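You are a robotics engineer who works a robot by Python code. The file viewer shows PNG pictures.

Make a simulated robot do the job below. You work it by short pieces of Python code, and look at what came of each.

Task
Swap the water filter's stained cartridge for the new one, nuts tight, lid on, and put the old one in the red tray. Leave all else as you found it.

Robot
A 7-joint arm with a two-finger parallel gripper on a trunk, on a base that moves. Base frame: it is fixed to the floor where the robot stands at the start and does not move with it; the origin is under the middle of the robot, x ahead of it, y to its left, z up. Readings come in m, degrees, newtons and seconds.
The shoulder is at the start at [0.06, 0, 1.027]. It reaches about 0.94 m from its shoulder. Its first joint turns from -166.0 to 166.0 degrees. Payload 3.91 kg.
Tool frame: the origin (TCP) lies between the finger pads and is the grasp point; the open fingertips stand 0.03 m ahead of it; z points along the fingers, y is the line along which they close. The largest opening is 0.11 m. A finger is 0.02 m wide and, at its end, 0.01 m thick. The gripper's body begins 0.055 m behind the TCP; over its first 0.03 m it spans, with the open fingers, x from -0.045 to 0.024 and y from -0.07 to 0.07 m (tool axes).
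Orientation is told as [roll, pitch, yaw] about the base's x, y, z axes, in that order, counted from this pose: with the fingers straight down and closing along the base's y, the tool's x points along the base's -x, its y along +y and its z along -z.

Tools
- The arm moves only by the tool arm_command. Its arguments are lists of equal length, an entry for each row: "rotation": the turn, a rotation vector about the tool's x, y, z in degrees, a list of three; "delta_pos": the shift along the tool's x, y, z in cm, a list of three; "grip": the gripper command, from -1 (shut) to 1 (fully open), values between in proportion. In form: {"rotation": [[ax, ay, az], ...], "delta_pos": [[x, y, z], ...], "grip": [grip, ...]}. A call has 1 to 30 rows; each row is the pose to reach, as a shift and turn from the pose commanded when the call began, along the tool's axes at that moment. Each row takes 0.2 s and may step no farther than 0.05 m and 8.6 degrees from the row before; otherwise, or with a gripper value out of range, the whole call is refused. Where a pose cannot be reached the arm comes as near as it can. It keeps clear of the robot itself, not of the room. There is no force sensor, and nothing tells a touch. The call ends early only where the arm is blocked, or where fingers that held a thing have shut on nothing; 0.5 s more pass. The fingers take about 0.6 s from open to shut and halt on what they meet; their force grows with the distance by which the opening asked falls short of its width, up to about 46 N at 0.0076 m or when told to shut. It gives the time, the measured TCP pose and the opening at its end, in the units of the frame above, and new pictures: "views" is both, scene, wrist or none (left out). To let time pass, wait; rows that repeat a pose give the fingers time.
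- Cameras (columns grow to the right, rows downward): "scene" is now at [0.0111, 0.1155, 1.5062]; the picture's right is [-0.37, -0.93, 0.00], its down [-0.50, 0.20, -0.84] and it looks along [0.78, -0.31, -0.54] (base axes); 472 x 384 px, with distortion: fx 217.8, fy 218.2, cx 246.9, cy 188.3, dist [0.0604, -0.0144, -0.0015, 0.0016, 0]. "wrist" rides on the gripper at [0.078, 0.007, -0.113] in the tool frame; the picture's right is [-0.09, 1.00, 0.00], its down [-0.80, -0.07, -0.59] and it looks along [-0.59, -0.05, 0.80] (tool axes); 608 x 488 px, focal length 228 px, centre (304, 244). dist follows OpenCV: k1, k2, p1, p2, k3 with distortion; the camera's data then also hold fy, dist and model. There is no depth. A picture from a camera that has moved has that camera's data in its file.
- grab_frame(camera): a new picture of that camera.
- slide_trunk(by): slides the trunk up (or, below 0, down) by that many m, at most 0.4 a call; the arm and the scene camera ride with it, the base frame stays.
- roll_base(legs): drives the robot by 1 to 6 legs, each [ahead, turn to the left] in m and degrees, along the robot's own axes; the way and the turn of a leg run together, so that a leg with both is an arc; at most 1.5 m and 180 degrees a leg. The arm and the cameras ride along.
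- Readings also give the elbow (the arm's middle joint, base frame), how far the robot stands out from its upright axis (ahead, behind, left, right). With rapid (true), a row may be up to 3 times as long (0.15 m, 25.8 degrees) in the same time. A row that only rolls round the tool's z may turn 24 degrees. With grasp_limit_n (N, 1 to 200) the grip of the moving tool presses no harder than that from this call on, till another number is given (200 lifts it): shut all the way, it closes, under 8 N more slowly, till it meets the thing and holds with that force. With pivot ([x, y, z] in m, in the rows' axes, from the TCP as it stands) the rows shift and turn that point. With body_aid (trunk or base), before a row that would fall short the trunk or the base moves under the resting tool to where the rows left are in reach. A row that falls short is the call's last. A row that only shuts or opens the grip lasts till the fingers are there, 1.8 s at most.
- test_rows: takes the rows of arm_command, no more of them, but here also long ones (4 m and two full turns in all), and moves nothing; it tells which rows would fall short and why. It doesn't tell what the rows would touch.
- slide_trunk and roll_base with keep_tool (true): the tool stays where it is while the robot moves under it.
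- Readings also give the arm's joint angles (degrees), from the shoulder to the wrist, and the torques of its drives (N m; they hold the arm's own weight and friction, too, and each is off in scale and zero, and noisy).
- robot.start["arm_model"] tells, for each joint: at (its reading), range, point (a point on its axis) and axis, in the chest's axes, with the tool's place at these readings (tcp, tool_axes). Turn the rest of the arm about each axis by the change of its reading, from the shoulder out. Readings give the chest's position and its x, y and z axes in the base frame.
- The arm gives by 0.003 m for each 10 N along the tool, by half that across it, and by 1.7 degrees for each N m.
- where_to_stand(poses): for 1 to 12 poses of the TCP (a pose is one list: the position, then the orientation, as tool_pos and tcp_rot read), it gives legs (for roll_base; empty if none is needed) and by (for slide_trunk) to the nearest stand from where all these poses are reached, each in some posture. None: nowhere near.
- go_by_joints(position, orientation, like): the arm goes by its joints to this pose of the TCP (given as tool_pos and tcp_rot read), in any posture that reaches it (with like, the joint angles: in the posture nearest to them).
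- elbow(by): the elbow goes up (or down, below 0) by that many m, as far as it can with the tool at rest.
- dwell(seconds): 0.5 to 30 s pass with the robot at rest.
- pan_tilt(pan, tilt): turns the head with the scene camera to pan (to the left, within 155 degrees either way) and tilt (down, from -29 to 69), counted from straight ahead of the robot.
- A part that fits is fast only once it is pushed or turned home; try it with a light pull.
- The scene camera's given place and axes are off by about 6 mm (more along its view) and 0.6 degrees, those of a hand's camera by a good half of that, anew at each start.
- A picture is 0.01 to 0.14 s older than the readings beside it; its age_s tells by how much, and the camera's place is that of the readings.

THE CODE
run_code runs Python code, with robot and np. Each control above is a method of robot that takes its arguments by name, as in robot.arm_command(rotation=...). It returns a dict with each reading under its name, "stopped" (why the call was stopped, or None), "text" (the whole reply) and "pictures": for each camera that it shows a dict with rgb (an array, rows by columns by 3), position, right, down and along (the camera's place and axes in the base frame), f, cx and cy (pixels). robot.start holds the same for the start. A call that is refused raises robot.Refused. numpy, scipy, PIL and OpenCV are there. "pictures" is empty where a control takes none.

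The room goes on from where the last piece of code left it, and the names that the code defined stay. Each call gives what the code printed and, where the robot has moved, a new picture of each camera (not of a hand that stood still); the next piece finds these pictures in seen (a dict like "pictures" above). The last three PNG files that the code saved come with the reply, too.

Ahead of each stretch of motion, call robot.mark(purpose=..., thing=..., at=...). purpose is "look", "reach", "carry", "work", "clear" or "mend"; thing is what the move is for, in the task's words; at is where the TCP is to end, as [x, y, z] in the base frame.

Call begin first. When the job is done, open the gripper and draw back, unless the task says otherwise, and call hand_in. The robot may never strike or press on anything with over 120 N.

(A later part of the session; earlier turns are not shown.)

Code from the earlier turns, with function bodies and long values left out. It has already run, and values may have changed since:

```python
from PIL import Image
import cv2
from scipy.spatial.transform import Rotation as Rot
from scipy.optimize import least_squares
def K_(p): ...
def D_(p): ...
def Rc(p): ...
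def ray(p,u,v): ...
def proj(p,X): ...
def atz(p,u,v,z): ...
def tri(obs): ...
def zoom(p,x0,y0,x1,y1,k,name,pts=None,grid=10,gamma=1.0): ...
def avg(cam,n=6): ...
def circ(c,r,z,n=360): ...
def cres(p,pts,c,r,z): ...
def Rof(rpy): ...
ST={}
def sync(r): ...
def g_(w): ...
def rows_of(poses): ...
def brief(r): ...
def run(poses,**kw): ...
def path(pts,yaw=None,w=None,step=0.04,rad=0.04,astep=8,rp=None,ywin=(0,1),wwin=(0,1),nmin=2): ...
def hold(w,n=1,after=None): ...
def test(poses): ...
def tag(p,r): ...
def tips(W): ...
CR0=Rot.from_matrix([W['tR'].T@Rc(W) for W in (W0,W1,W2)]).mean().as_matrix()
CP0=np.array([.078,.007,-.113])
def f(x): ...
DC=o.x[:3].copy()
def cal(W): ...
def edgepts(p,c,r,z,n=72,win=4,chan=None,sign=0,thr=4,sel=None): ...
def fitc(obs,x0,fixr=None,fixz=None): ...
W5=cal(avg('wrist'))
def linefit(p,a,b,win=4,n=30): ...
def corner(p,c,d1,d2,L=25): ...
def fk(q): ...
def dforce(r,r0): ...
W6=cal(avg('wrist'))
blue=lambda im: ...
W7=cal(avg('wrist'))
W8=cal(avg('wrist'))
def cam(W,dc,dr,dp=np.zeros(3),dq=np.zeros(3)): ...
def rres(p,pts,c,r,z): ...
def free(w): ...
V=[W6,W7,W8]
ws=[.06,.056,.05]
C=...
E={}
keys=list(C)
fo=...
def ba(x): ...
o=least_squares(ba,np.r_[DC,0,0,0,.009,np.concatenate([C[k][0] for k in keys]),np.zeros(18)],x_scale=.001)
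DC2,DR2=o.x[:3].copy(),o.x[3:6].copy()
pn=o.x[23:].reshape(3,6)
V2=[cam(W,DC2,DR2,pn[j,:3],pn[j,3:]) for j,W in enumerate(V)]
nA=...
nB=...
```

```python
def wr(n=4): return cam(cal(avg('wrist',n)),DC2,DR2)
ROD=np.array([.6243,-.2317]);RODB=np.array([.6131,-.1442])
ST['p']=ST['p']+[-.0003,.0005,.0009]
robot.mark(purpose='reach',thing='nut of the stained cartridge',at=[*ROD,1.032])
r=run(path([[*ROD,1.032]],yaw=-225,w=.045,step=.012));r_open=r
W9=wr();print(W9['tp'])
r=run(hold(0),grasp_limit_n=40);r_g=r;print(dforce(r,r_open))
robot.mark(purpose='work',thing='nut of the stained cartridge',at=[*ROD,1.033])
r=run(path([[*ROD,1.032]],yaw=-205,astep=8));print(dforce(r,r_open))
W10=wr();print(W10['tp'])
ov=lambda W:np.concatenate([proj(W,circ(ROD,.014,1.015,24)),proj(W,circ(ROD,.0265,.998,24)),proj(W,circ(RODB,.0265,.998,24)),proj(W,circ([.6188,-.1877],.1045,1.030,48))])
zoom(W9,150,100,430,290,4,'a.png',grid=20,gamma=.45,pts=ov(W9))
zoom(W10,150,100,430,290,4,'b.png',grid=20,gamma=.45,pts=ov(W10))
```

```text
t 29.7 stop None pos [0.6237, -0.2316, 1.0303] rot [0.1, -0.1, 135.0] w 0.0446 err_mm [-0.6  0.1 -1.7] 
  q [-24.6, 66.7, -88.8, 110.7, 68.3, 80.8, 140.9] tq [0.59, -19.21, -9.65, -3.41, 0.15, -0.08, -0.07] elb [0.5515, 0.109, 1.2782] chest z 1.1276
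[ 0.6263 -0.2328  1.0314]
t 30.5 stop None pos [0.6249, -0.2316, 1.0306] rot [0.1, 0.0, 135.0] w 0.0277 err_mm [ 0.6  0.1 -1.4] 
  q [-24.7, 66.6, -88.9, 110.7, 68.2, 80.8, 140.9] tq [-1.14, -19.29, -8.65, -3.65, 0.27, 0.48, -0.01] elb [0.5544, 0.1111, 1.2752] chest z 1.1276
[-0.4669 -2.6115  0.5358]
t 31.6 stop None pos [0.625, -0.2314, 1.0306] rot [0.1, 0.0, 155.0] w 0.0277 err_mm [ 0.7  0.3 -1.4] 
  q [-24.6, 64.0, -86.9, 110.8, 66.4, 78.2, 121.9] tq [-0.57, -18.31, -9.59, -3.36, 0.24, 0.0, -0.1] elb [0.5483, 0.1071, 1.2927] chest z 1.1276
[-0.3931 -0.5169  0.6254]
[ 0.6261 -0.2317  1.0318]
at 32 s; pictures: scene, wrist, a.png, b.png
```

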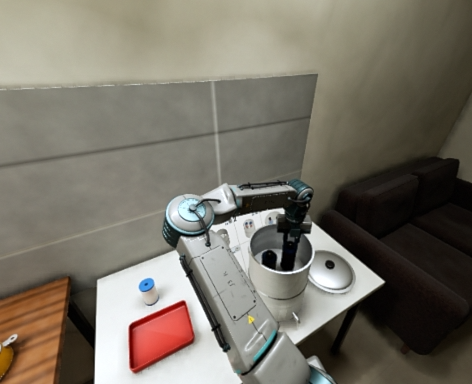

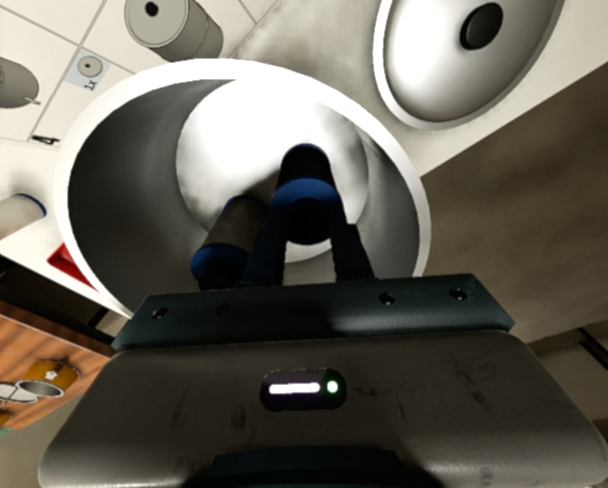

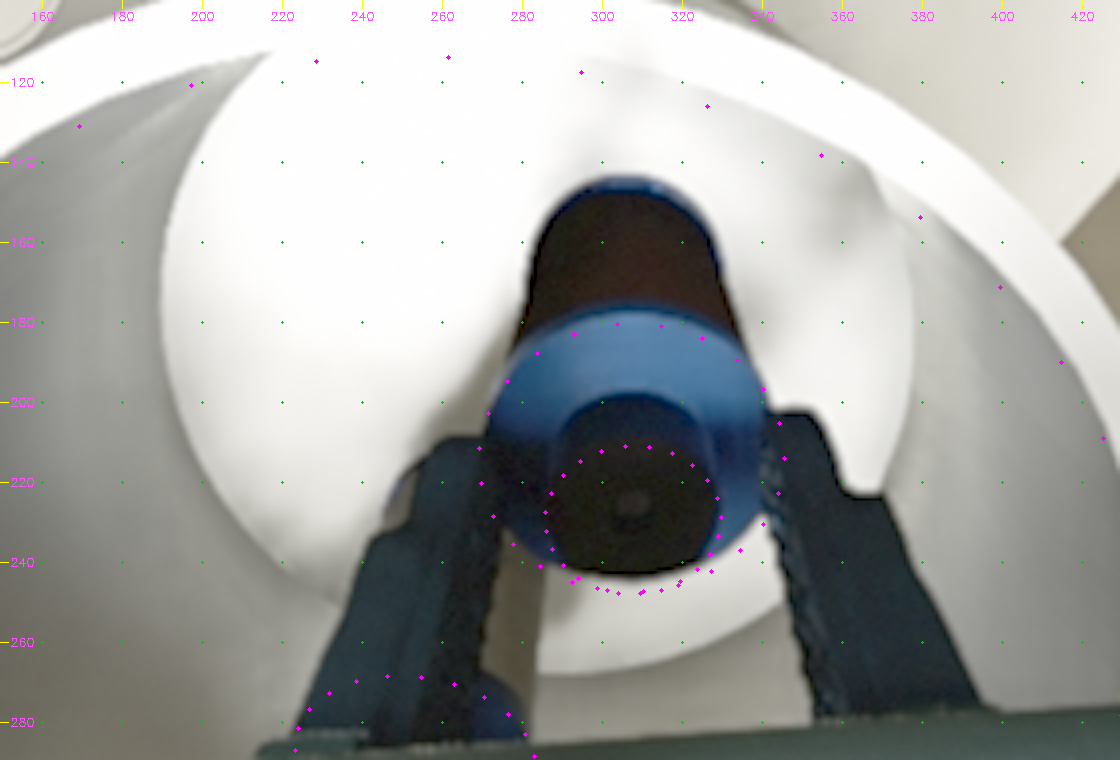

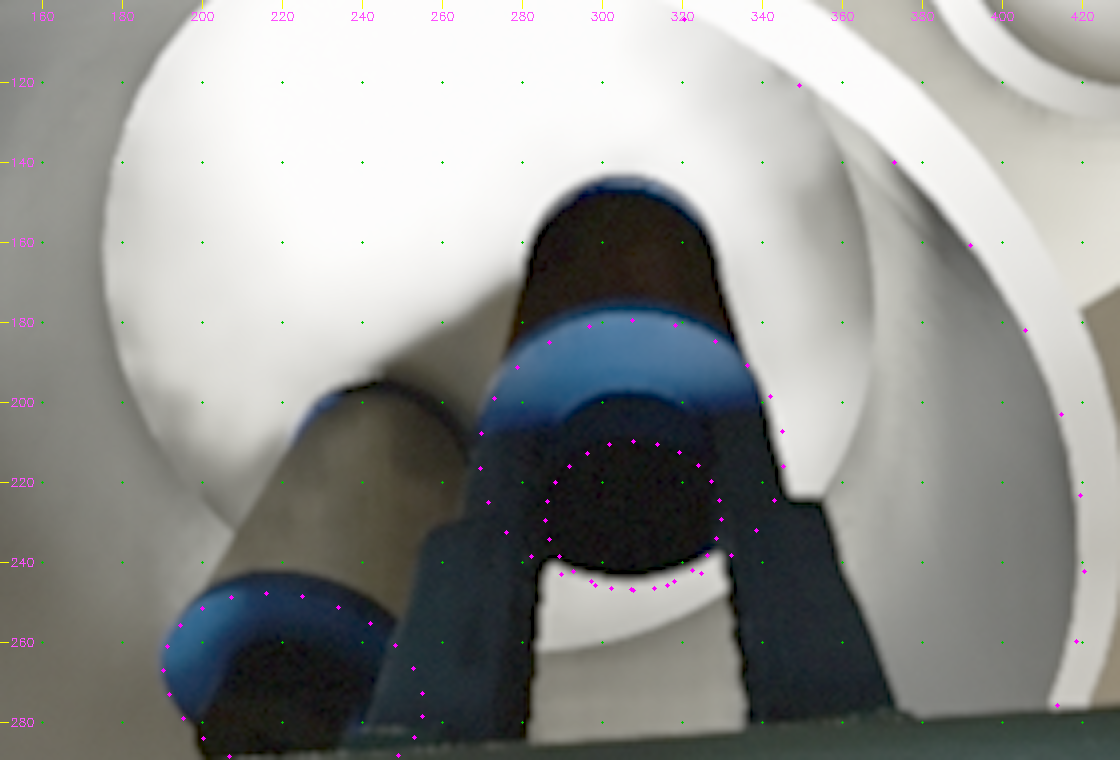

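```python
def turn(yaw,dz=0,a=20,w=None):
    d=yaw-ST['rpy'][2];n=int(np.ceil(abs(d)/a));v=np.ones(n+1);v[0]=v[-1]=.5;u=np.cumsum(v)/v.sum()
    return [(ST['p']+[0,0,dz*t],ST['rpy']+[0,0,d*t],ST['w'] if w is None else w) for t in u]
MOD={'rim':([.6188,-.1877,.1045,1.0299],None,1),'floor':([.6186,-.1879,.106,.8953],None,-1),'capB':([.6131,-.144,.0267,.998],blue,-1),'capA':([.6242,-.2319,.0265,.9969],blue,-1)}
def locate(W,w,use=('rim','floor','capB'),sel=None,name=None):
    # hand position relative to the filter, from the picture
    d=np.zeros(3);fr=free(w);sl=(lambda u,v:fr(u,v) and (sel is None or sel(u,v)))
    for win in (6,3,2.5):
        p=dict(W,position=W['position']+d)
        Es={k:edgepts(p,MOD[k][0][:2],*MOD[k][0][2:],n=120 if k[0]!='c' else 50,win=win,chan=MOD[k][1],sign=MOD[k][2],sel=sl) for k in use}
        o=least_squares(lambda x:np.concatenate([rres(dict(W,position=W['position']+x),e,MOD[k][0][:2],*MOD[k][0][2:]) for k,e in Es.items() if len(e)]),d,loss='cauchy',f_scale=.5,x_scale=.001);d=o.x
    p=dict(W,position=W['position']+d,tp=W['tp']+d);print('located TCP',p['tp'],'shift mm',np.round(d*1000,1),'res',np.median(np.abs(o.fun)).round(2),len(o.fun));return p
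mid=lambda u,v:not(262<u<352 and v>135)
locate(W9,.045,sel=mid);locate(W10,.028,sel=mid)
try: r=run(turn(-50,.001))
except robot.Refused as e:
    print(e);r=run(turn(-50,0))
print(dforce(r,r_open));W11=locate(wr(),.028,sel=mid)
zoom(W11,230,130,390,280,7,'b.png',grid=20,gamma=.5,pts=ov(W11))
```

```text
located TCP [ 0.6255 -0.2316  1.0326] shift mm [-0.8  1.2  1.1] res 0.3 110
located TCP [ 0.6251 -0.2318  1.033 ] shift mm [-1.  -0.1  1.2] res 0.21 105
t 33.8 stop None pos [0.6237, -0.2304, 1.0313] rot [-0.1, 0.2, -49.7] w 0.0275 err_mm [-0.6  1.3 -1.7] 
  q [-16.7, 40.5, -63.0, 110.7, 43.5, 57.1, -17.2] tq [1.16, -18.37, -7.32, -7.81, 0.09, -0.73, -0.08] elb [0.482, 0.0408, 1.4024] chest z 1.1266
[-3.1288  1.8875  0.3761]
located TCP [ 0.6242 -0.2309  1.0337] shift mm [1.3 0.3 0.7] res 0.22 151
at 34 s; pictures: scene, wrist, b.png
```

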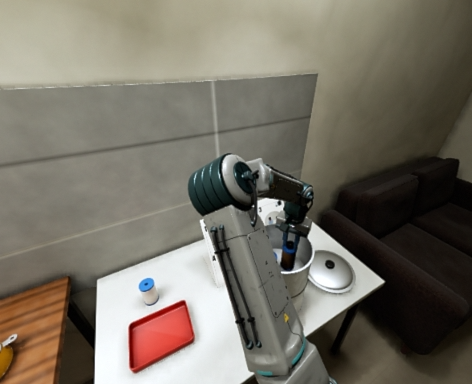

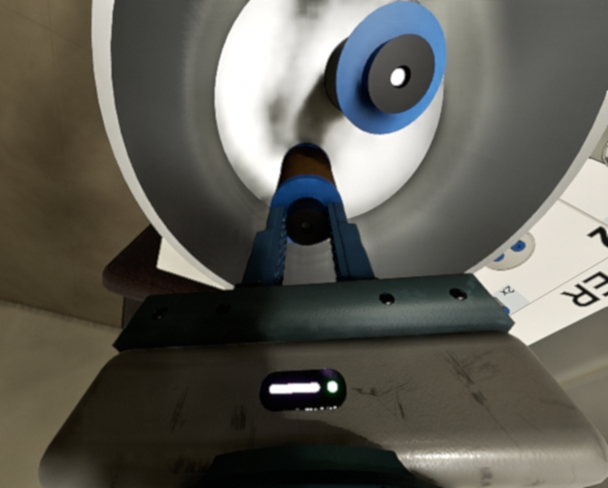

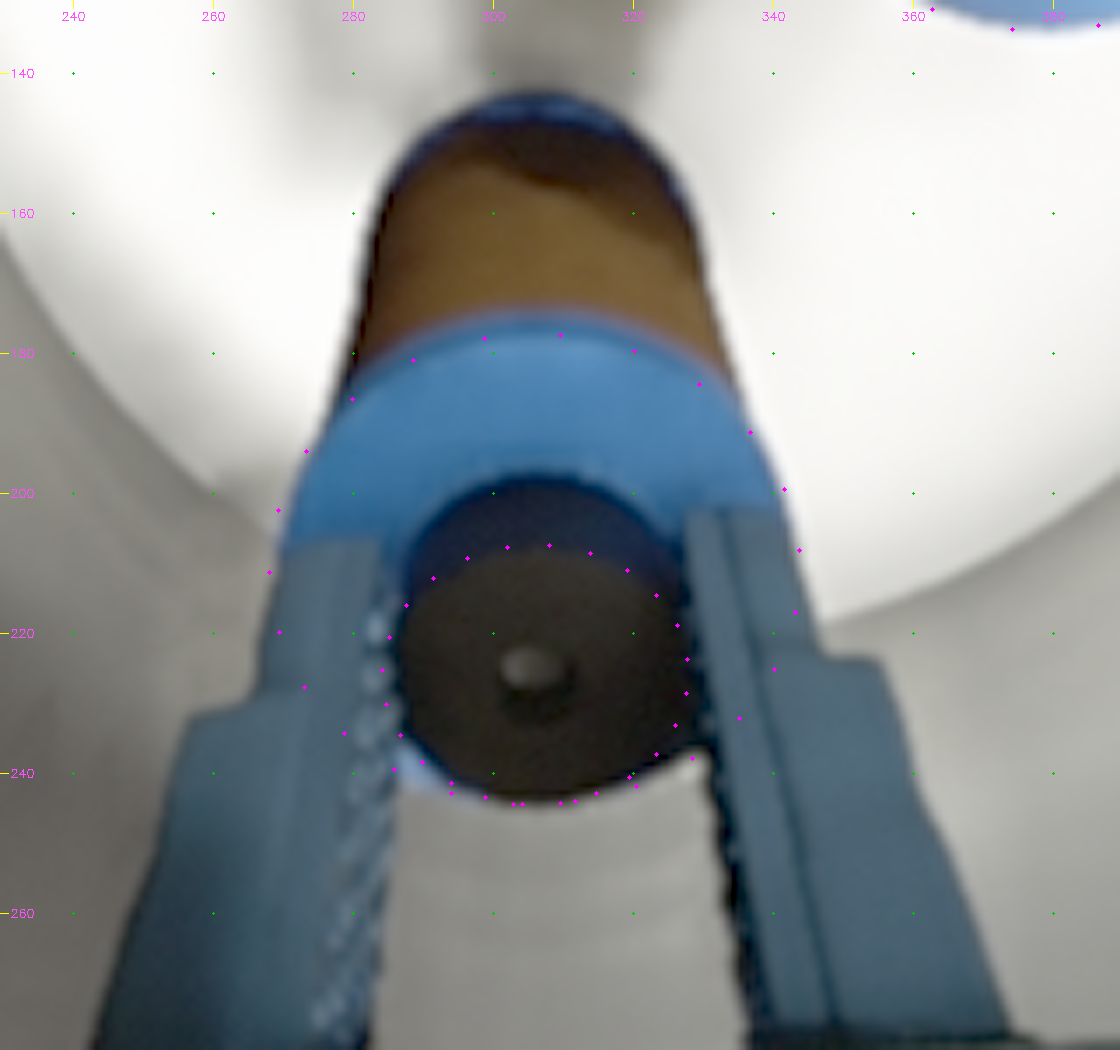

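```python
ps=turn(120,.0015);test(ps)
r=run(ps);r_a=r
W12=locate(wr(),.028,sel=mid)
zoom(W12,230,130,390,280,7,'b.png',grid=20,gamma=.5,pts=ov(W12))
```

```text
every row is in reach
t 36.1 stop None pos [0.6243, -0.2326, 1.0317] rot [0.0, 0.3, 120.2] w 0.0275 err_mm [ 0.  -0.9 -2.8] 
  q [11.5, 25.7, -22.7, 110.9, 13.3, 45.7, -161.8] tq [0.4, -20.23, -1.76, -7.77, -0.03, -0.08, -0.12] elb [0.4116, -0.0548, 1.4556] chest z 1.1268
located TCP [ 0.6247 -0.2321  1.0343] shift mm [0.6 1.4 1.6] res 0.32 113
at 36 s; pictures: scene, wrist, b.png
```

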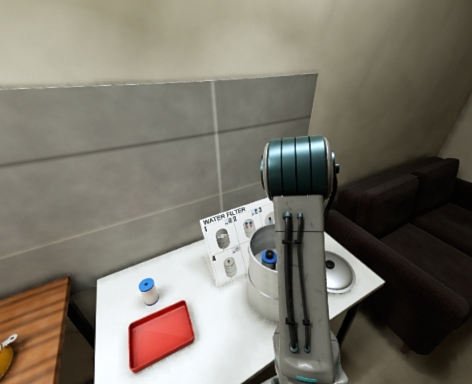

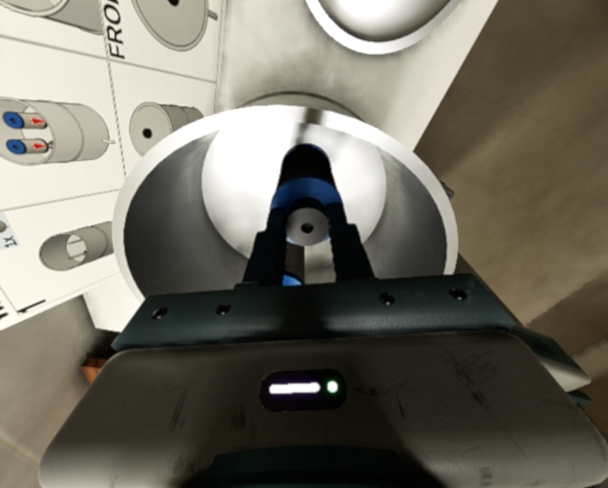

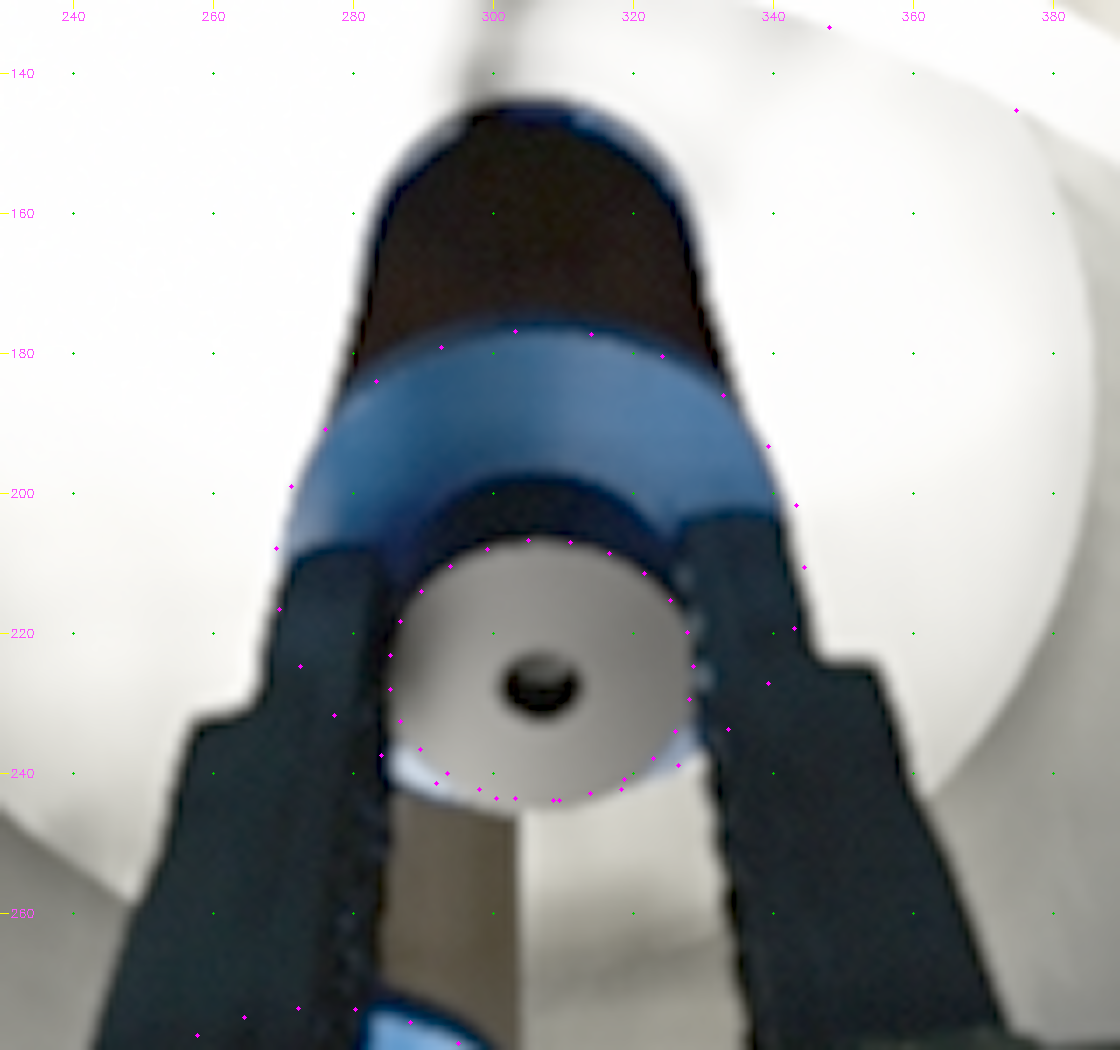

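```python
r=run([(ST['p']+[0,0,.0015],ST['rpy'].copy(),0)]);print(dforce(r,r_a))
W13=locate(wr(),.028,sel=mid)
```

```text
t 36.4 stop None pos [0.6243, -0.2326, 1.0317] rot [0.0, 0.3, 120.2] w 0.0275 err_mm [ 0.  -0.9 -4.3] 
  q [11.5, 25.6, -22.7, 110.9, 13.3, 45.7, -161.7] tq [-0.55, -22.42, -1.42, -9.4, 0.43, 0.05, -0.02] elb [0.4069, -0.0529, 1.4555] chest z 1.1264
[-1.1334 -2.0155 -5.3882]
located TCP [ 0.6245 -0.2321  1.0343] shift mm [0.4 1.4 1.7] res 0.34 116
at 36 s; pictures: scene, wrist
```

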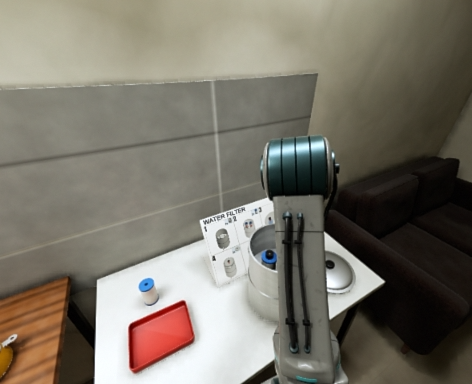

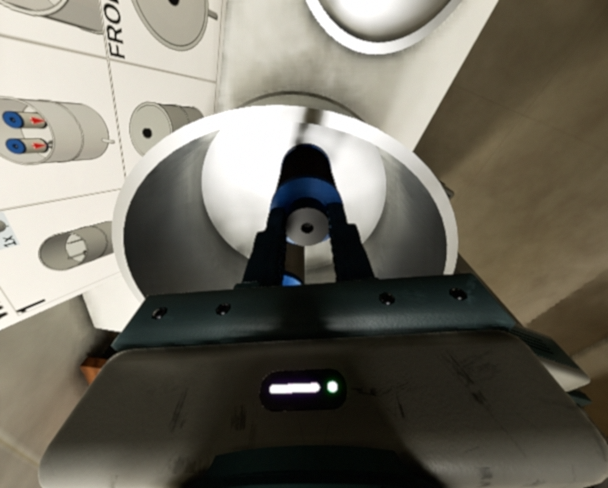

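```python
p_=np.array([*ROD,1.033])
r=run([(p_,ST['rpy'].copy(),0),(p_,ST['rpy'].copy(),.04)]);r_o120=r
r=run(turn(-225,0,a=23.5));r_om=r
r=run(hold(0))
r=run(turn(-50,.002,a=22));W14=locate(wr(),.028,sel=mid)
zoom(W14,230,130,390,280,7,'b.png',grid=20,gamma=.5,pts=ov(W14))
```

```text
t 37.3 stop None pos [0.6253, -0.232, 1.0323] rot [-0.1, 0.3, 120.2] w 0.0405 err_mm [ 1.  -0.3 -0.7] 
  q [11.5, 25.7, -22.6, 110.8, 13.3, 45.8, -161.6] tq [0.52, -17.62, -2.32, -7.15, 0.05, 0.09, -0.05] elb [0.4069, -0.0529, 1.4555] chest z 1.1263
t 41.0 stop None pos [0.6248, -0.2319, 1.0318] rot [0.1, 0.0, 135.0] w 0.0405 err_mm [ 0.5 -0.2 -1.2] 
  q [-24.6, 66.4, -88.8, 110.6, 68.0, 80.8, 141.0] tq [1.04, -19.75, -9.29, -3.42, 0.02, -0.06, -0.07] elb [0.5549, 0.1102, 1.2794] chest z 1.1268
t 41.8 stop None pos [0.6238, -0.2324, 1.0324] rot [0.0, 0.0, 134.9] w 0.0278 err_mm [-0.5 -0.7 -0.6] 
  q [-24.6, 66.3, -88.8, 110.6, 68.0, 80.8, 141.0] tq [0.09, -19.01, -9.76, -3.79, 0.03, 0.09, 0.0] elb [0.5533, 0.1111, 1.2762] chest z 1.1268
t 44.0 stop None pos [0.6239, -0.2313, 1.0335] rot [0.0, -0.1, -49.7] w 0.0274 err_mm [-0.4  0.4 -1.5] 
  q [-17.1, 40.7, -63.6, 110.9, 44.0, 57.1, -17.5] tq [0.72, -19.3, -8.13, -8.83, 0.12, -0.74, -0.1] elb [0.4794, 0.0441, 1.4039] chest z 1.1272
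located TCP [ 0.6243 -0.2311  1.0345] shift mm [ 1.4 -0.5  0.9] res 0.19 153
at 44 s; pictures: scene, wrist, b.png
```

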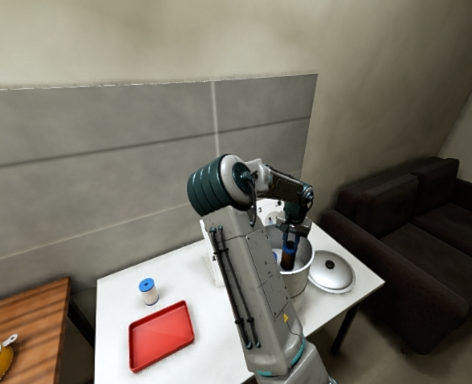

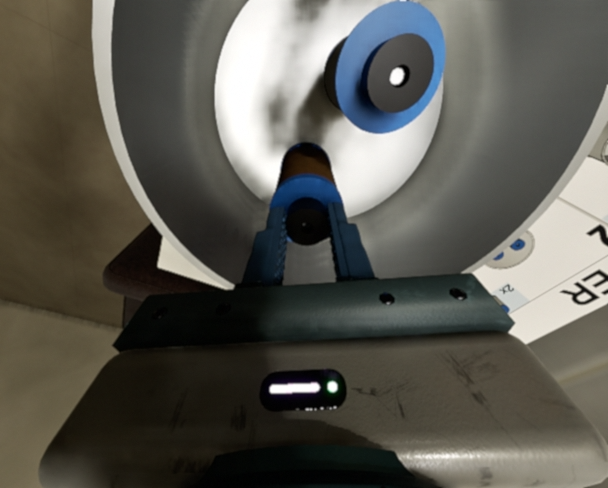

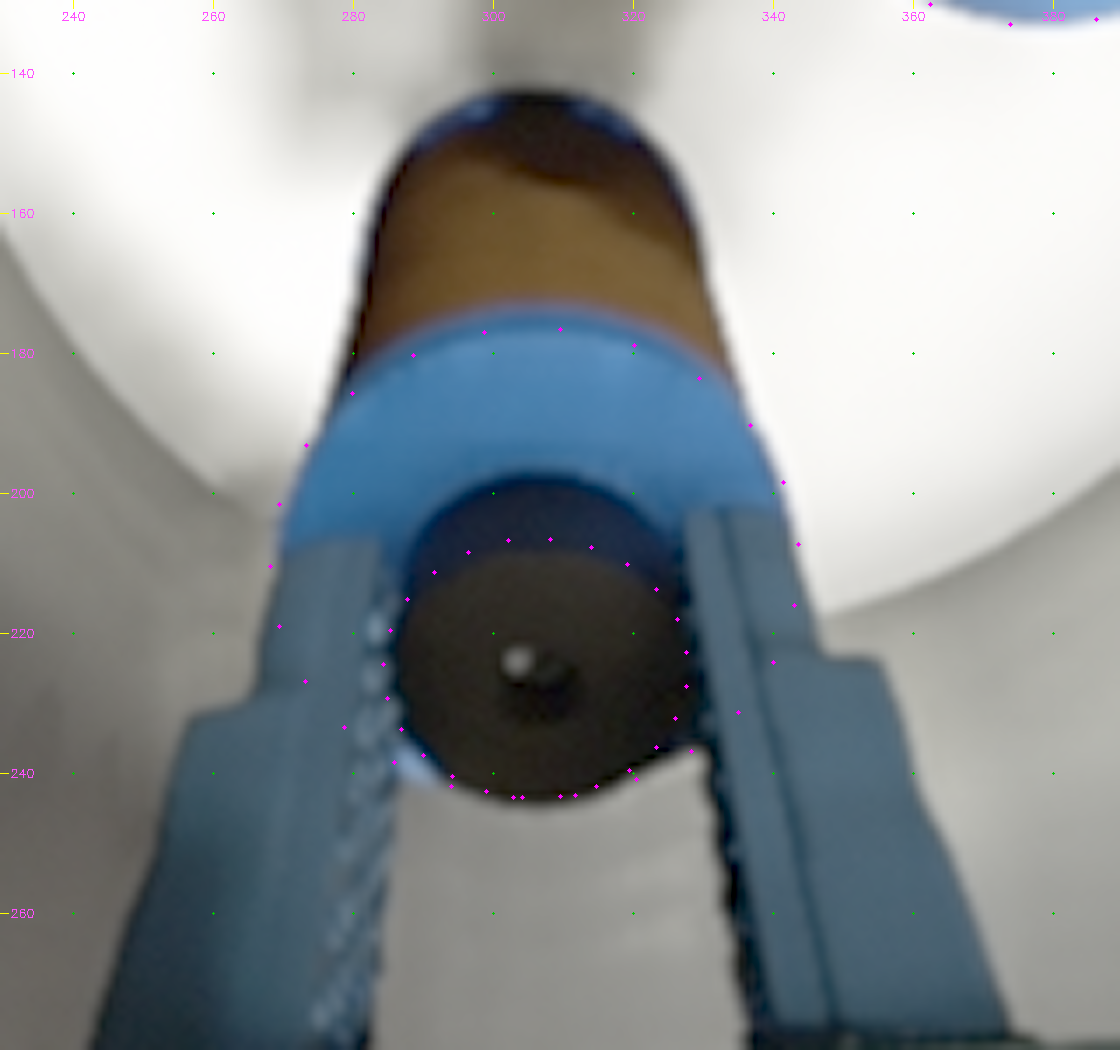

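```python
r=run(turn(120,.0007,a=22));print(dforce(r,r_o120));W15=locate(wr(),.028,sel=mid)
zoom(W15,230,130,390,280,7,'b.png',grid=20,gamma=.5,pts=ov(W15))
```

```text
t 46.1 stop None pos [0.6237, -0.2315, 1.0336] rot [0.0, 0.2, 120.2] w 0.0274 err_mm [-0.6  0.2 -2.1] 
  q [11.0, 25.8, -23.3, 110.9, 13.7, 45.8, -162.1] tq [0.41, -20.09, -2.52, -7.87, -0.04, -0.31, -0.08] elb [0.4145, -0.05, 1.4554] chest z 1.1275
[-0.884   1.051  -3.0235]
located TCP [ 0.6244 -0.2319  1.0352] shift mm [-0.7  0.9  0.9] res 0.5 116
at 46 s; pictures: scene, wrist, b.png
```

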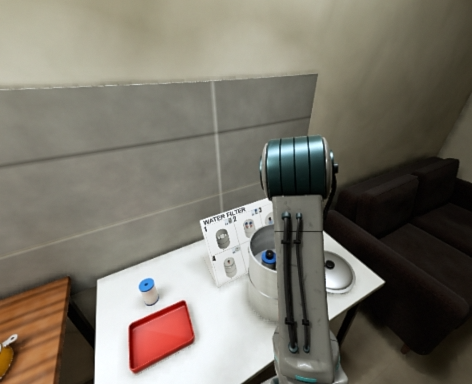

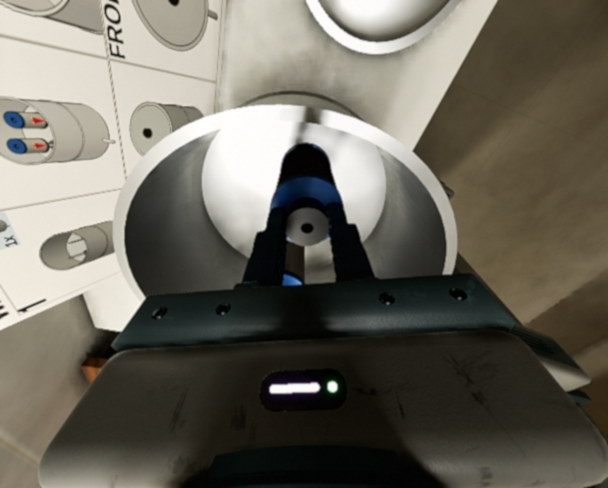

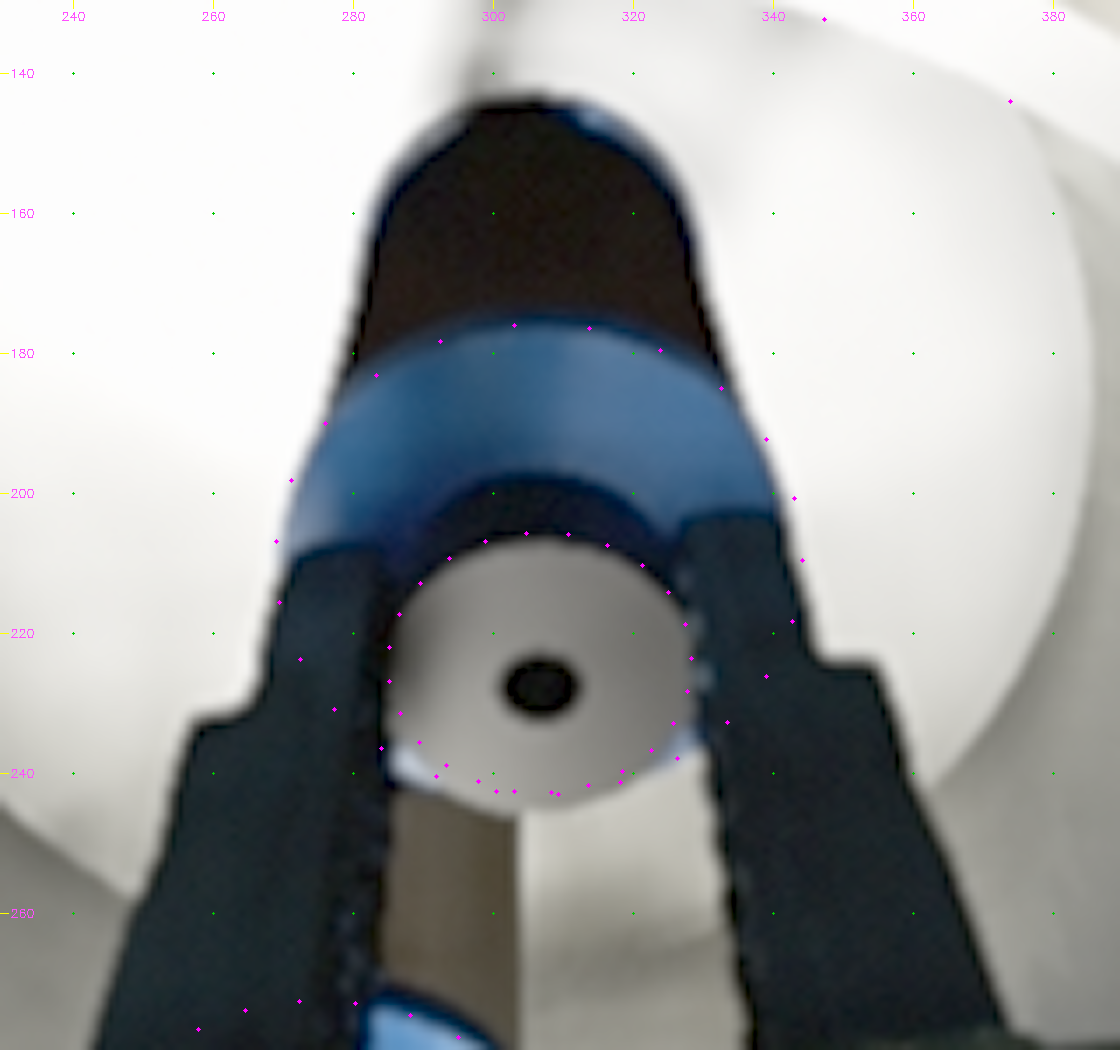

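```python
NS=2
def stroke_off():
    global NS
    p_=ST['p']-[0,0,.0015]
    ro=run([(p_,ST['rpy'].copy(),.04)]+[(p_,ST['rpy'].copy(),.04)][:0])
    ps=turn(-225,0,a=23.5);run(ps+hold(0,1,ps))
    r=run(turn(120,.0027,a=22));NS+=1;F=dforce(r,r_o120);print('stroke',NS,'F',F);return r,F
for i in range(2):
    r,F=stroke_off();W=locate(wr(),.028,sel=mid)
    if r['stopped'] or F[2]>-1.6 or F[2]<-8:break
zoom(W,230,130,390,280,7,'b.png',grid=20,gamma=.5,pts=ov(W))
```

```text
t 46.8 stop None pos [0.6246, -0.2324, 1.0325] rot [0.0, 0.2, 120.3] w 0.0403 err_mm [ 0.3 -0.7 -1.7] 
  q [11.1, 25.9, -23.3, 110.8, 13.7, 45.7, -162.1] tq [0.33, -17.69, -2.27, -6.57, 0.0, -0.01, -0.03] elb [0.4119, -0.0522, 1.4549] chest z 1.1276
t 51.2 stop None pos [0.6244, -0.2324, 1.0336] rot [0.4, 0.1, 134.9] w 0.026 err_mm [ 0.1 -0.7 -0.6] 
  q [-24.6, 66.9, -89.4, 110.4, 68.2, 81.4, 140.9] tq [0.01, -19.42, -9.84, -3.17, 0.15, 0.04, -0.04] elb [0.555, 0.1094, 1.2752] chest z 1.127
t 55.0 stop None pos [0.6248, -0.233, 1.0345] rot [0.1, 0.3, 120.2] w 0.026 err_mm [ 0.5 -1.3 -2.4] 
  q [10.6, 25.7, -23.8, 110.7, 13.6, 46.2, -162.0] tq [-0.8, -19.87, -0.65, -7.07, 0.32, 0.36, -0.1] elb [0.4125, -0.0517, 1.4545] chest z 1.1279
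stroke 3 F [-0.4217 -2.6724 -2.9704]
located TCP [ 0.6249 -0.2324  1.0365] shift mm [0.9 1.2 1.2] res 0.3 116
t 56.0 stop None pos [0.6251, -0.2316, 1.0346] rot [0.0, 0.3, 120.5] w 0.0399 err_mm [ 0.8  0.1 -0.8] 
  q [10.6, 25.8, -23.7, 110.6, 13.7, 46.2, -162.1] tq [0.29, -18.12, -2.44, -6.67, 0.14, -0.01, -0.05] elb [0.4125, -0.0517, 1.4545] chest z 1.128
t 60.4 stop None pos [0.6247, -0.2325, 1.0356] rot [-0.1, 0.0, 135.1] w 0.0277 err_mm [ 0.4 -0.8  0.2] 
  q [-24.5, 67.0, -89.7, 110.4, 68.4, 82.0, 140.6] tq [0.21, -19.25, -9.61, -3.53, 0.06, 0.06, -0.02] elb [0.555, 0.1073, 1.2777] chest z 1.1261
t 64.3 stop None pos [0.6245, -0.2319, 1.038] rot [0.3, 0.3, 120.3] w 0.0277 err_mm [ 0.2 -0.2 -0.1] 
  q [9.0, 25.8, -25.7, 110.5, 14.5, 46.8, -162.7] tq [-0.37, -18.2, -2.15, -7.02, 0.07, 0.03, -0.07] elb [0.4114, -0.0462, 1.4542] chest z 1.1266
stroke 4 F [-0.3764 -0.2944 -0.2847]
located TCP [ 0.625  -0.2318  1.0394] shift mm [-0.8 -0.1  1.1] res 0.36 115
at 64 s; pictures: scene, wrist, b.png
```

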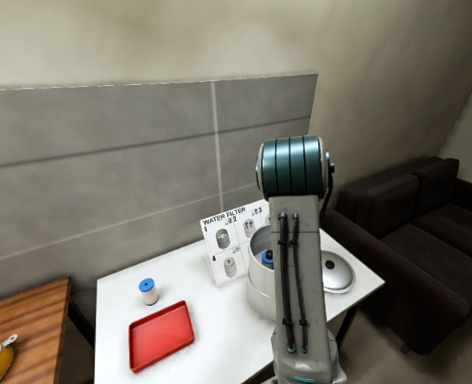

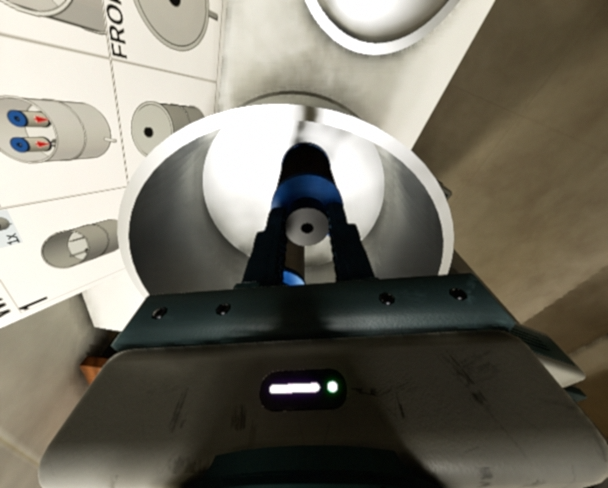

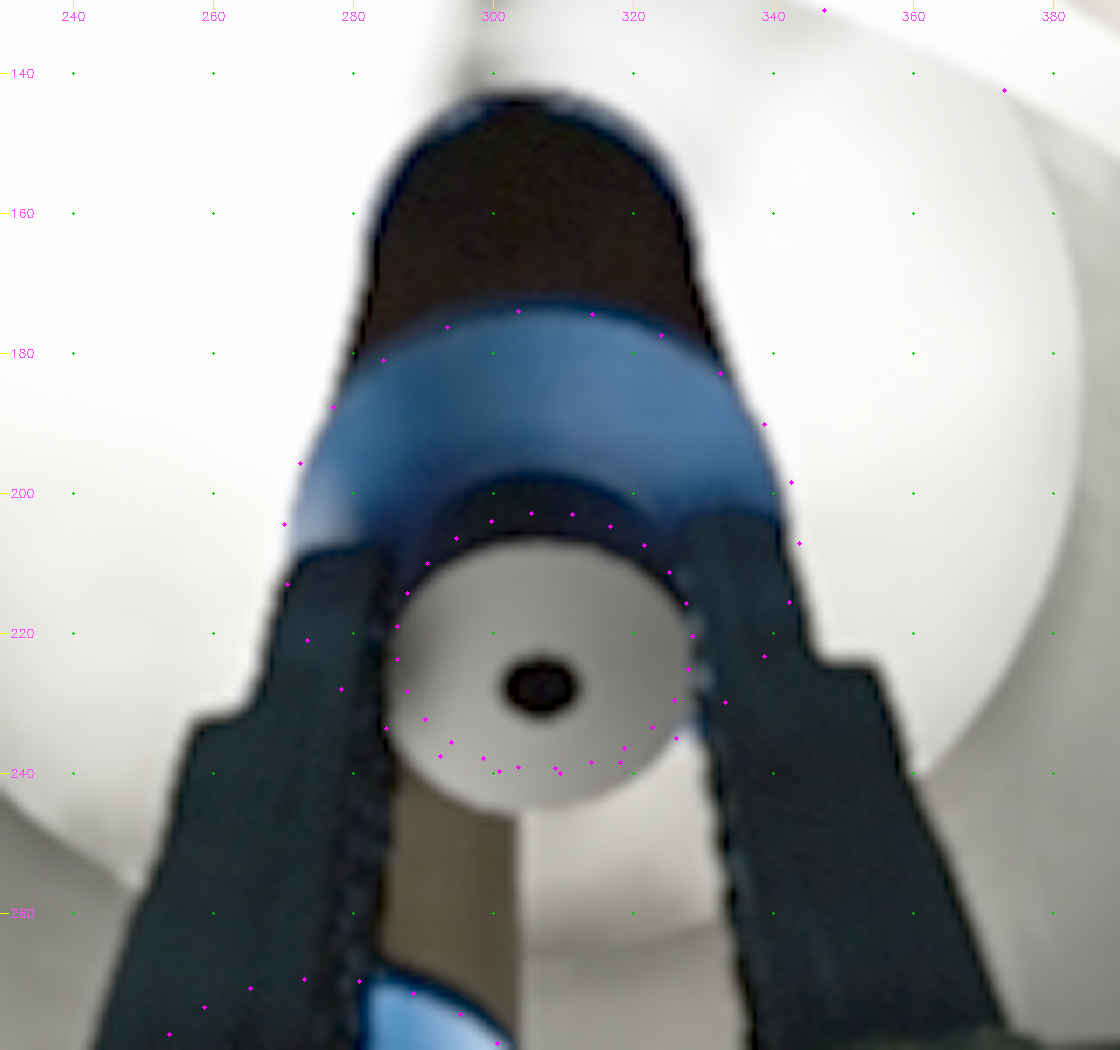

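```python
WN=W
robot.mark(purpose='carry',thing='nut of the stained cartridge',at=[.57,.07,.772])
r0=r;r=run([(ST['p']+[0,0,.003],ST['rpy'].copy(),0)]);F=dforce(r,r0);print(F)
if F[2]>-4:
    r=run(path([[*ROD,1.11],[.57,.07,1.11],[.57,.07,.80]],yaw=0,ywin=(.08,.85),step=.04,rad=.04,astep=8.5))
    W16=wr();S16=avg('scene')
    zoom(S16,240,215,320,290,12,'a.png',gamma=.7)
    zoom(W16,0,0,608,488,2,'b.png',grid=50,gamma=.8)
```

```text
t 64.8 stop None pos [0.6247, -0.2315, 1.041] rot [0.3, 0.2, 120.1] w 0.0277 err_mm [ 0.4  0.2 -0.1] 
  q [9.0, 25.6, -25.8, 110.3, 14.4, 47.2, -162.5] tq [0.09, -17.93, -2.52, -7.35, 0.02, 0.07, -0.01] elb [0.4087, -0.0478, 1.4529] chest z 1.1266
[ 0.3518  0.3488 -0.4579]
t 69.4 stop None pos [0.5677, 0.0677, 0.7982] rot [-0.2, 0.2, 0.1] w 0.0277 err_mm [-2.3 -2.3 -1.8] 
  q [-12.8, 48.3, -1.7, 130.4, 34.2, 2.0, -22.5] tq [0.6, -20.79, -0.37, -1.34, -0.01, 0.11, -0.12] elb [0.5244, 0.0653, 1.3531] chest z 1.1266
at 69 s; pictures: scene, wrist, a.png, b.png
```

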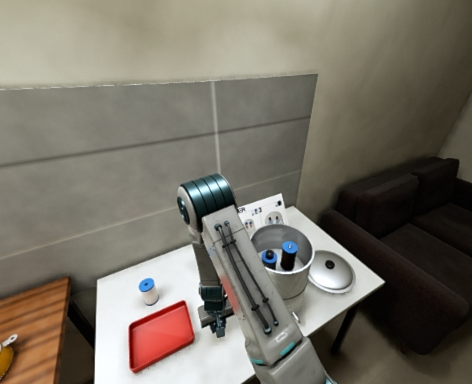

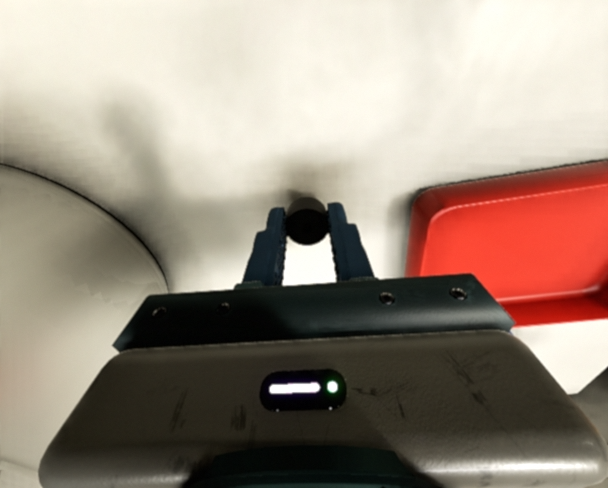

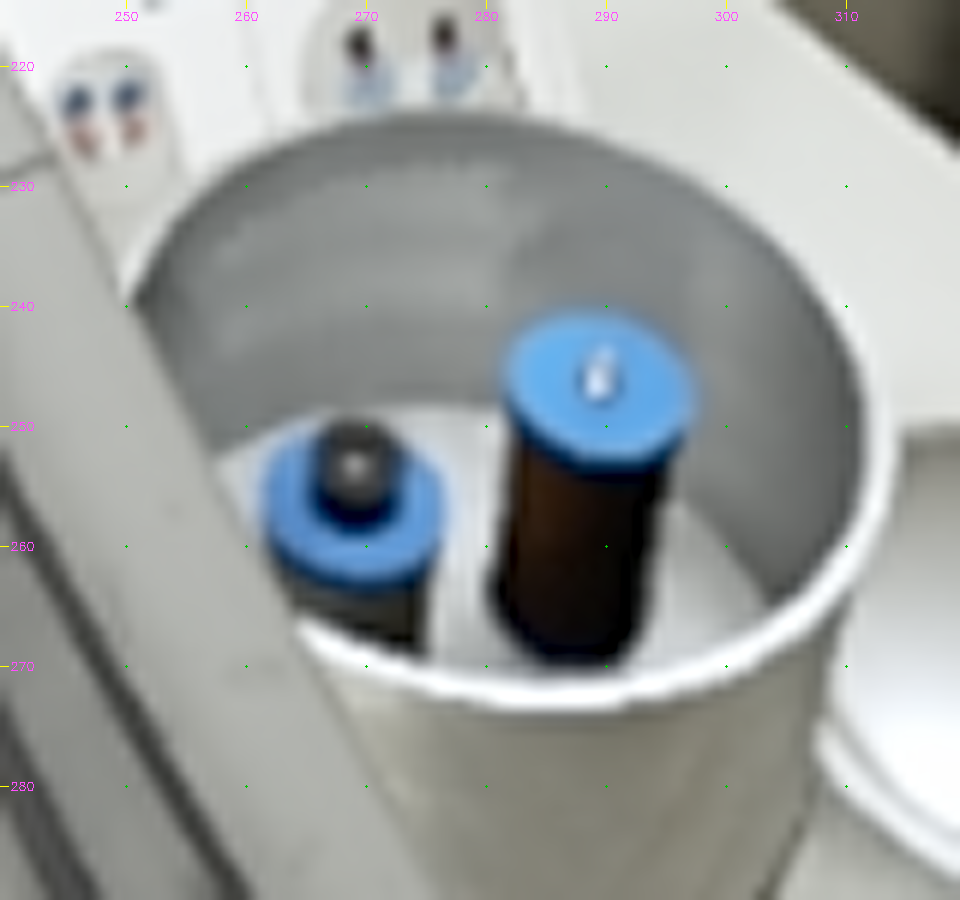

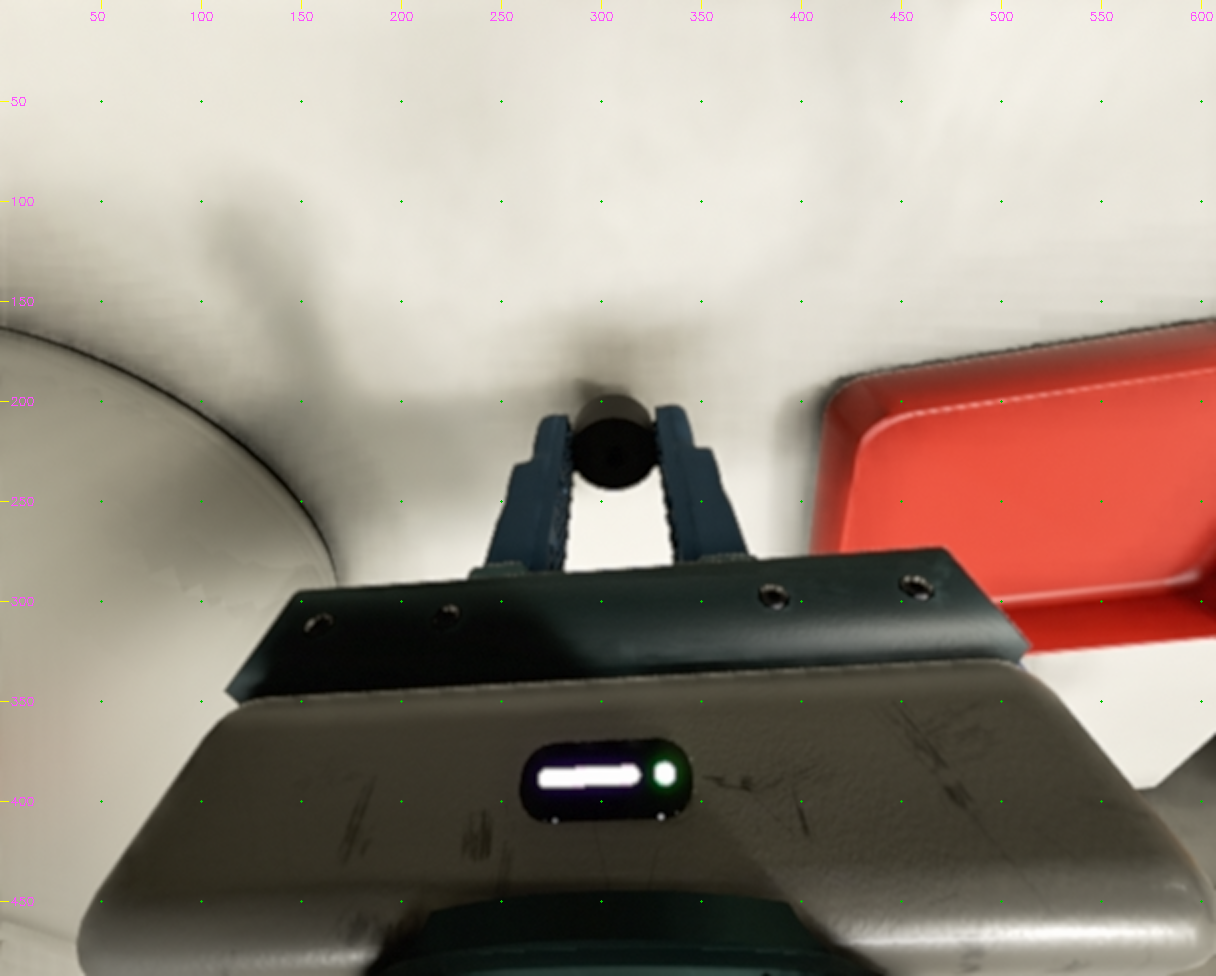

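```python
W5c=cam(W5,DC2,DR2)
tb=fitc([(W16,[(0,163),(50,179.5),(100,206),(140,241),(164,279)]),(W5c,[(495,190),(500,160),(520,117),(560,65)])],[.6187,-.188,.112,.738])
o=least_squares(lambda x:np.r_[rres(W16,[(0,163),(50,179.5),(100,206),(140,241),(164,279)],[.6187,-.188],*x),rres(W5c,[(495,190),(500,160),(520,117)],[.6187,-.188],*x)],[.112,.738]);print(o.x,o.fun)
zoom(W16,265,180,350,255,12,'b.png',grid=10,gamma=.5)
```

```text
fit [ 0.62   -0.1875] 0.1052 0.7375 medres 0.06 9
[0.1042 0.7367] [-0.8141 -0.6287  0.6869 -0.0139  1.1919  0.8324 -0.1592 -0.5826]
at 69 s; pictures: b.png
```

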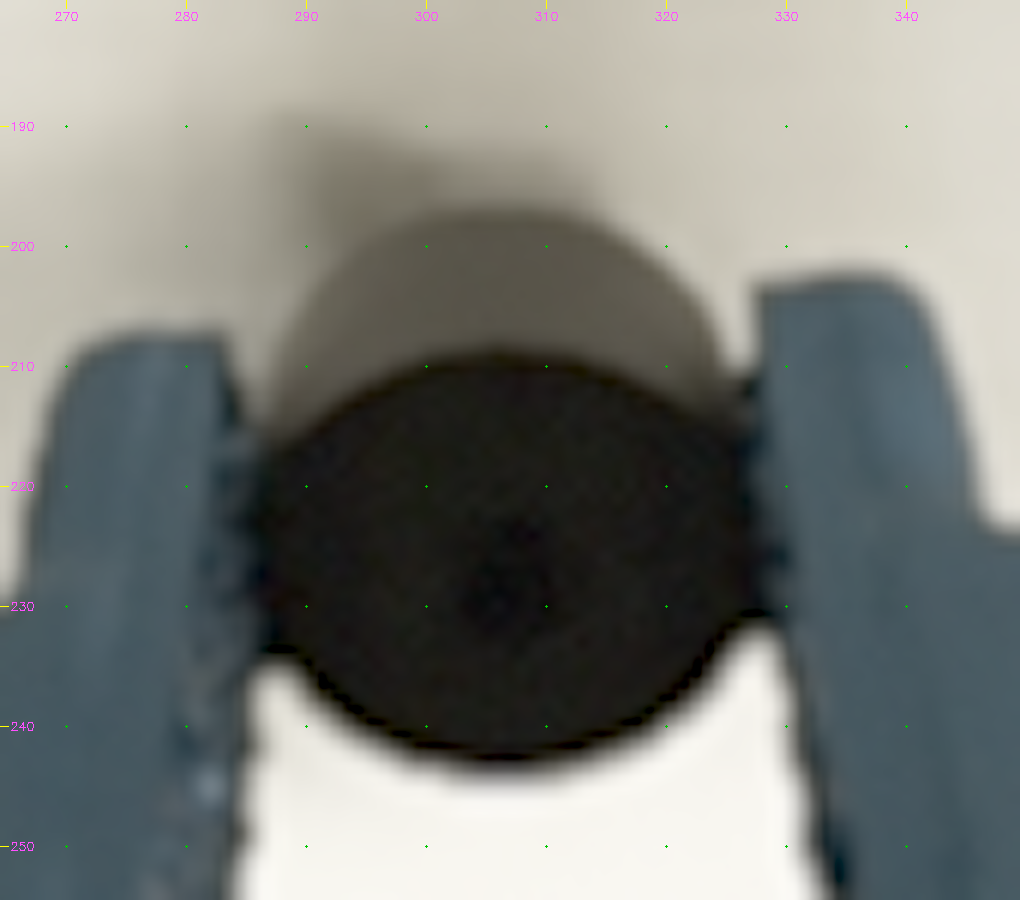

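```python
NP=np.array([.595,.07])
robot.mark(purpose='carry',thing='nut of the stained cartridge',at=[*NP,.771])
r=run(path([[*NP,.777]],step=.015))
for z in (.774,.771,.768,.765):
    r0=r;r=run([(np.array([*NP,z]),ST['rpy'].copy(),0)]);F=dforce(r,r0);print(F)
    if F[2]>2.5:break
```

```text
t 70.6 stop None pos [0.5965, 0.0699, 0.7756] rot [-0.2, 0.3, 0.1] w 0.0277 err_mm [ 1.5 -0.1 -1.4] 
  q [-13.3, 52.7, -3.0, 124.3, 33.7, 4.0, -22.2] tq [0.28, -21.2, -0.95, -1.36, 0.01, -0.01, -0.03] elb [0.538, 0.0707, 1.3277] chest z 1.1266
t 71.1 stop None pos [0.5953, 0.0692, 0.7738] rot [-0.2, 0.2, 0.1] w 0.0277 err_mm [ 0.3 -0.8 -0.2] 
  q [-13.1, 53.0, -2.8, 124.2, 33.7, 3.7, -22.3] tq [0.64, -19.59, -0.64, -2.15, 0.03, -0.04, -0.11] elb [0.5427, 0.0731, 1.3244] chest z 1.1266
[-0.8145 -0.748   4.7734]
at 71 s; pictures: scene, wrist
```

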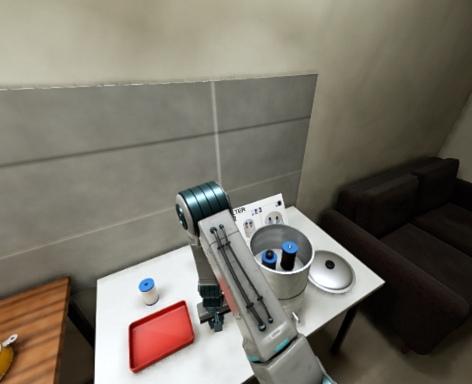

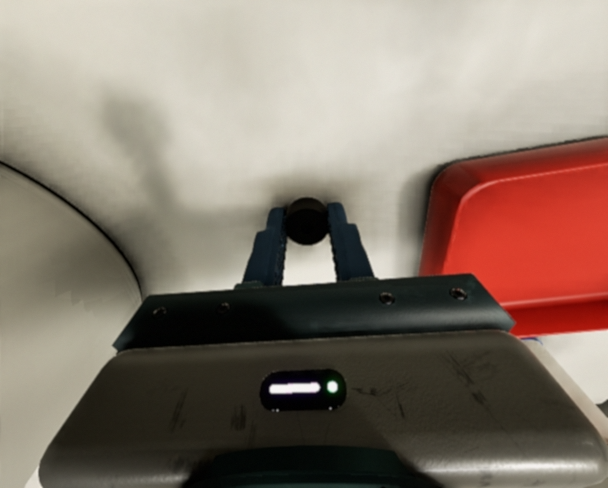

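```python
for z in (.772,.770,.768):
    r0=r;r=run([(np.array([*NP,z]),ST['rpy'].copy(),0)]);F=dforce(r,r0);print(F)
    if F[2]>3:break
if F[2]>3:
    robot.mark(purpose='clear',thing='nut of the stained cartridge',at=[*NP,.774])
    r0=r;r=run(hold(.05));print(dforce(r,r0))
    W17=wr();print(W17['tp']);zoom(W17,255,170,360,265,10,'b.png',grid=10,gamma=.5)
```

```text
t 71.7 stop None pos [0.5951, 0.0691, 0.7737] rot [-0.1, 0.0, 0.0] w 0.0277 err_mm [ 0.1 -0.9  1.7] 
  q [-12.9, 53.1, -2.5, 124.2, 33.7, 3.3, -22.3] tq [0.29, -18.52, -0.17, -1.56, -0.02, -0.07, -0.06] elb [0.5419, 0.0706, 1.3231] chest z 1.1281
[ 0.0418 -0.3923  3.2647]
t 72.3 stop None pos [0.5955, 0.0694, 0.7691] rot [0.0, 0.0, 0.0] w 0.0504 err_mm [ 0.5 -0.6 -2.9] 
  q [-12.5, 53.5, -2.2, 124.1, 33.7, 2.9, -22.4] tq [0.44, -20.36, -0.45, -2.03, 0.05, -0.03, -0.06] elb [0.5401, 0.0691, 1.3215] chest z 1.1278
[ 0.0521  0.152  -5.1497]
[0.5947 0.0686 0.7703]
at 72 s; pictures: scene, wrist, b.png
```

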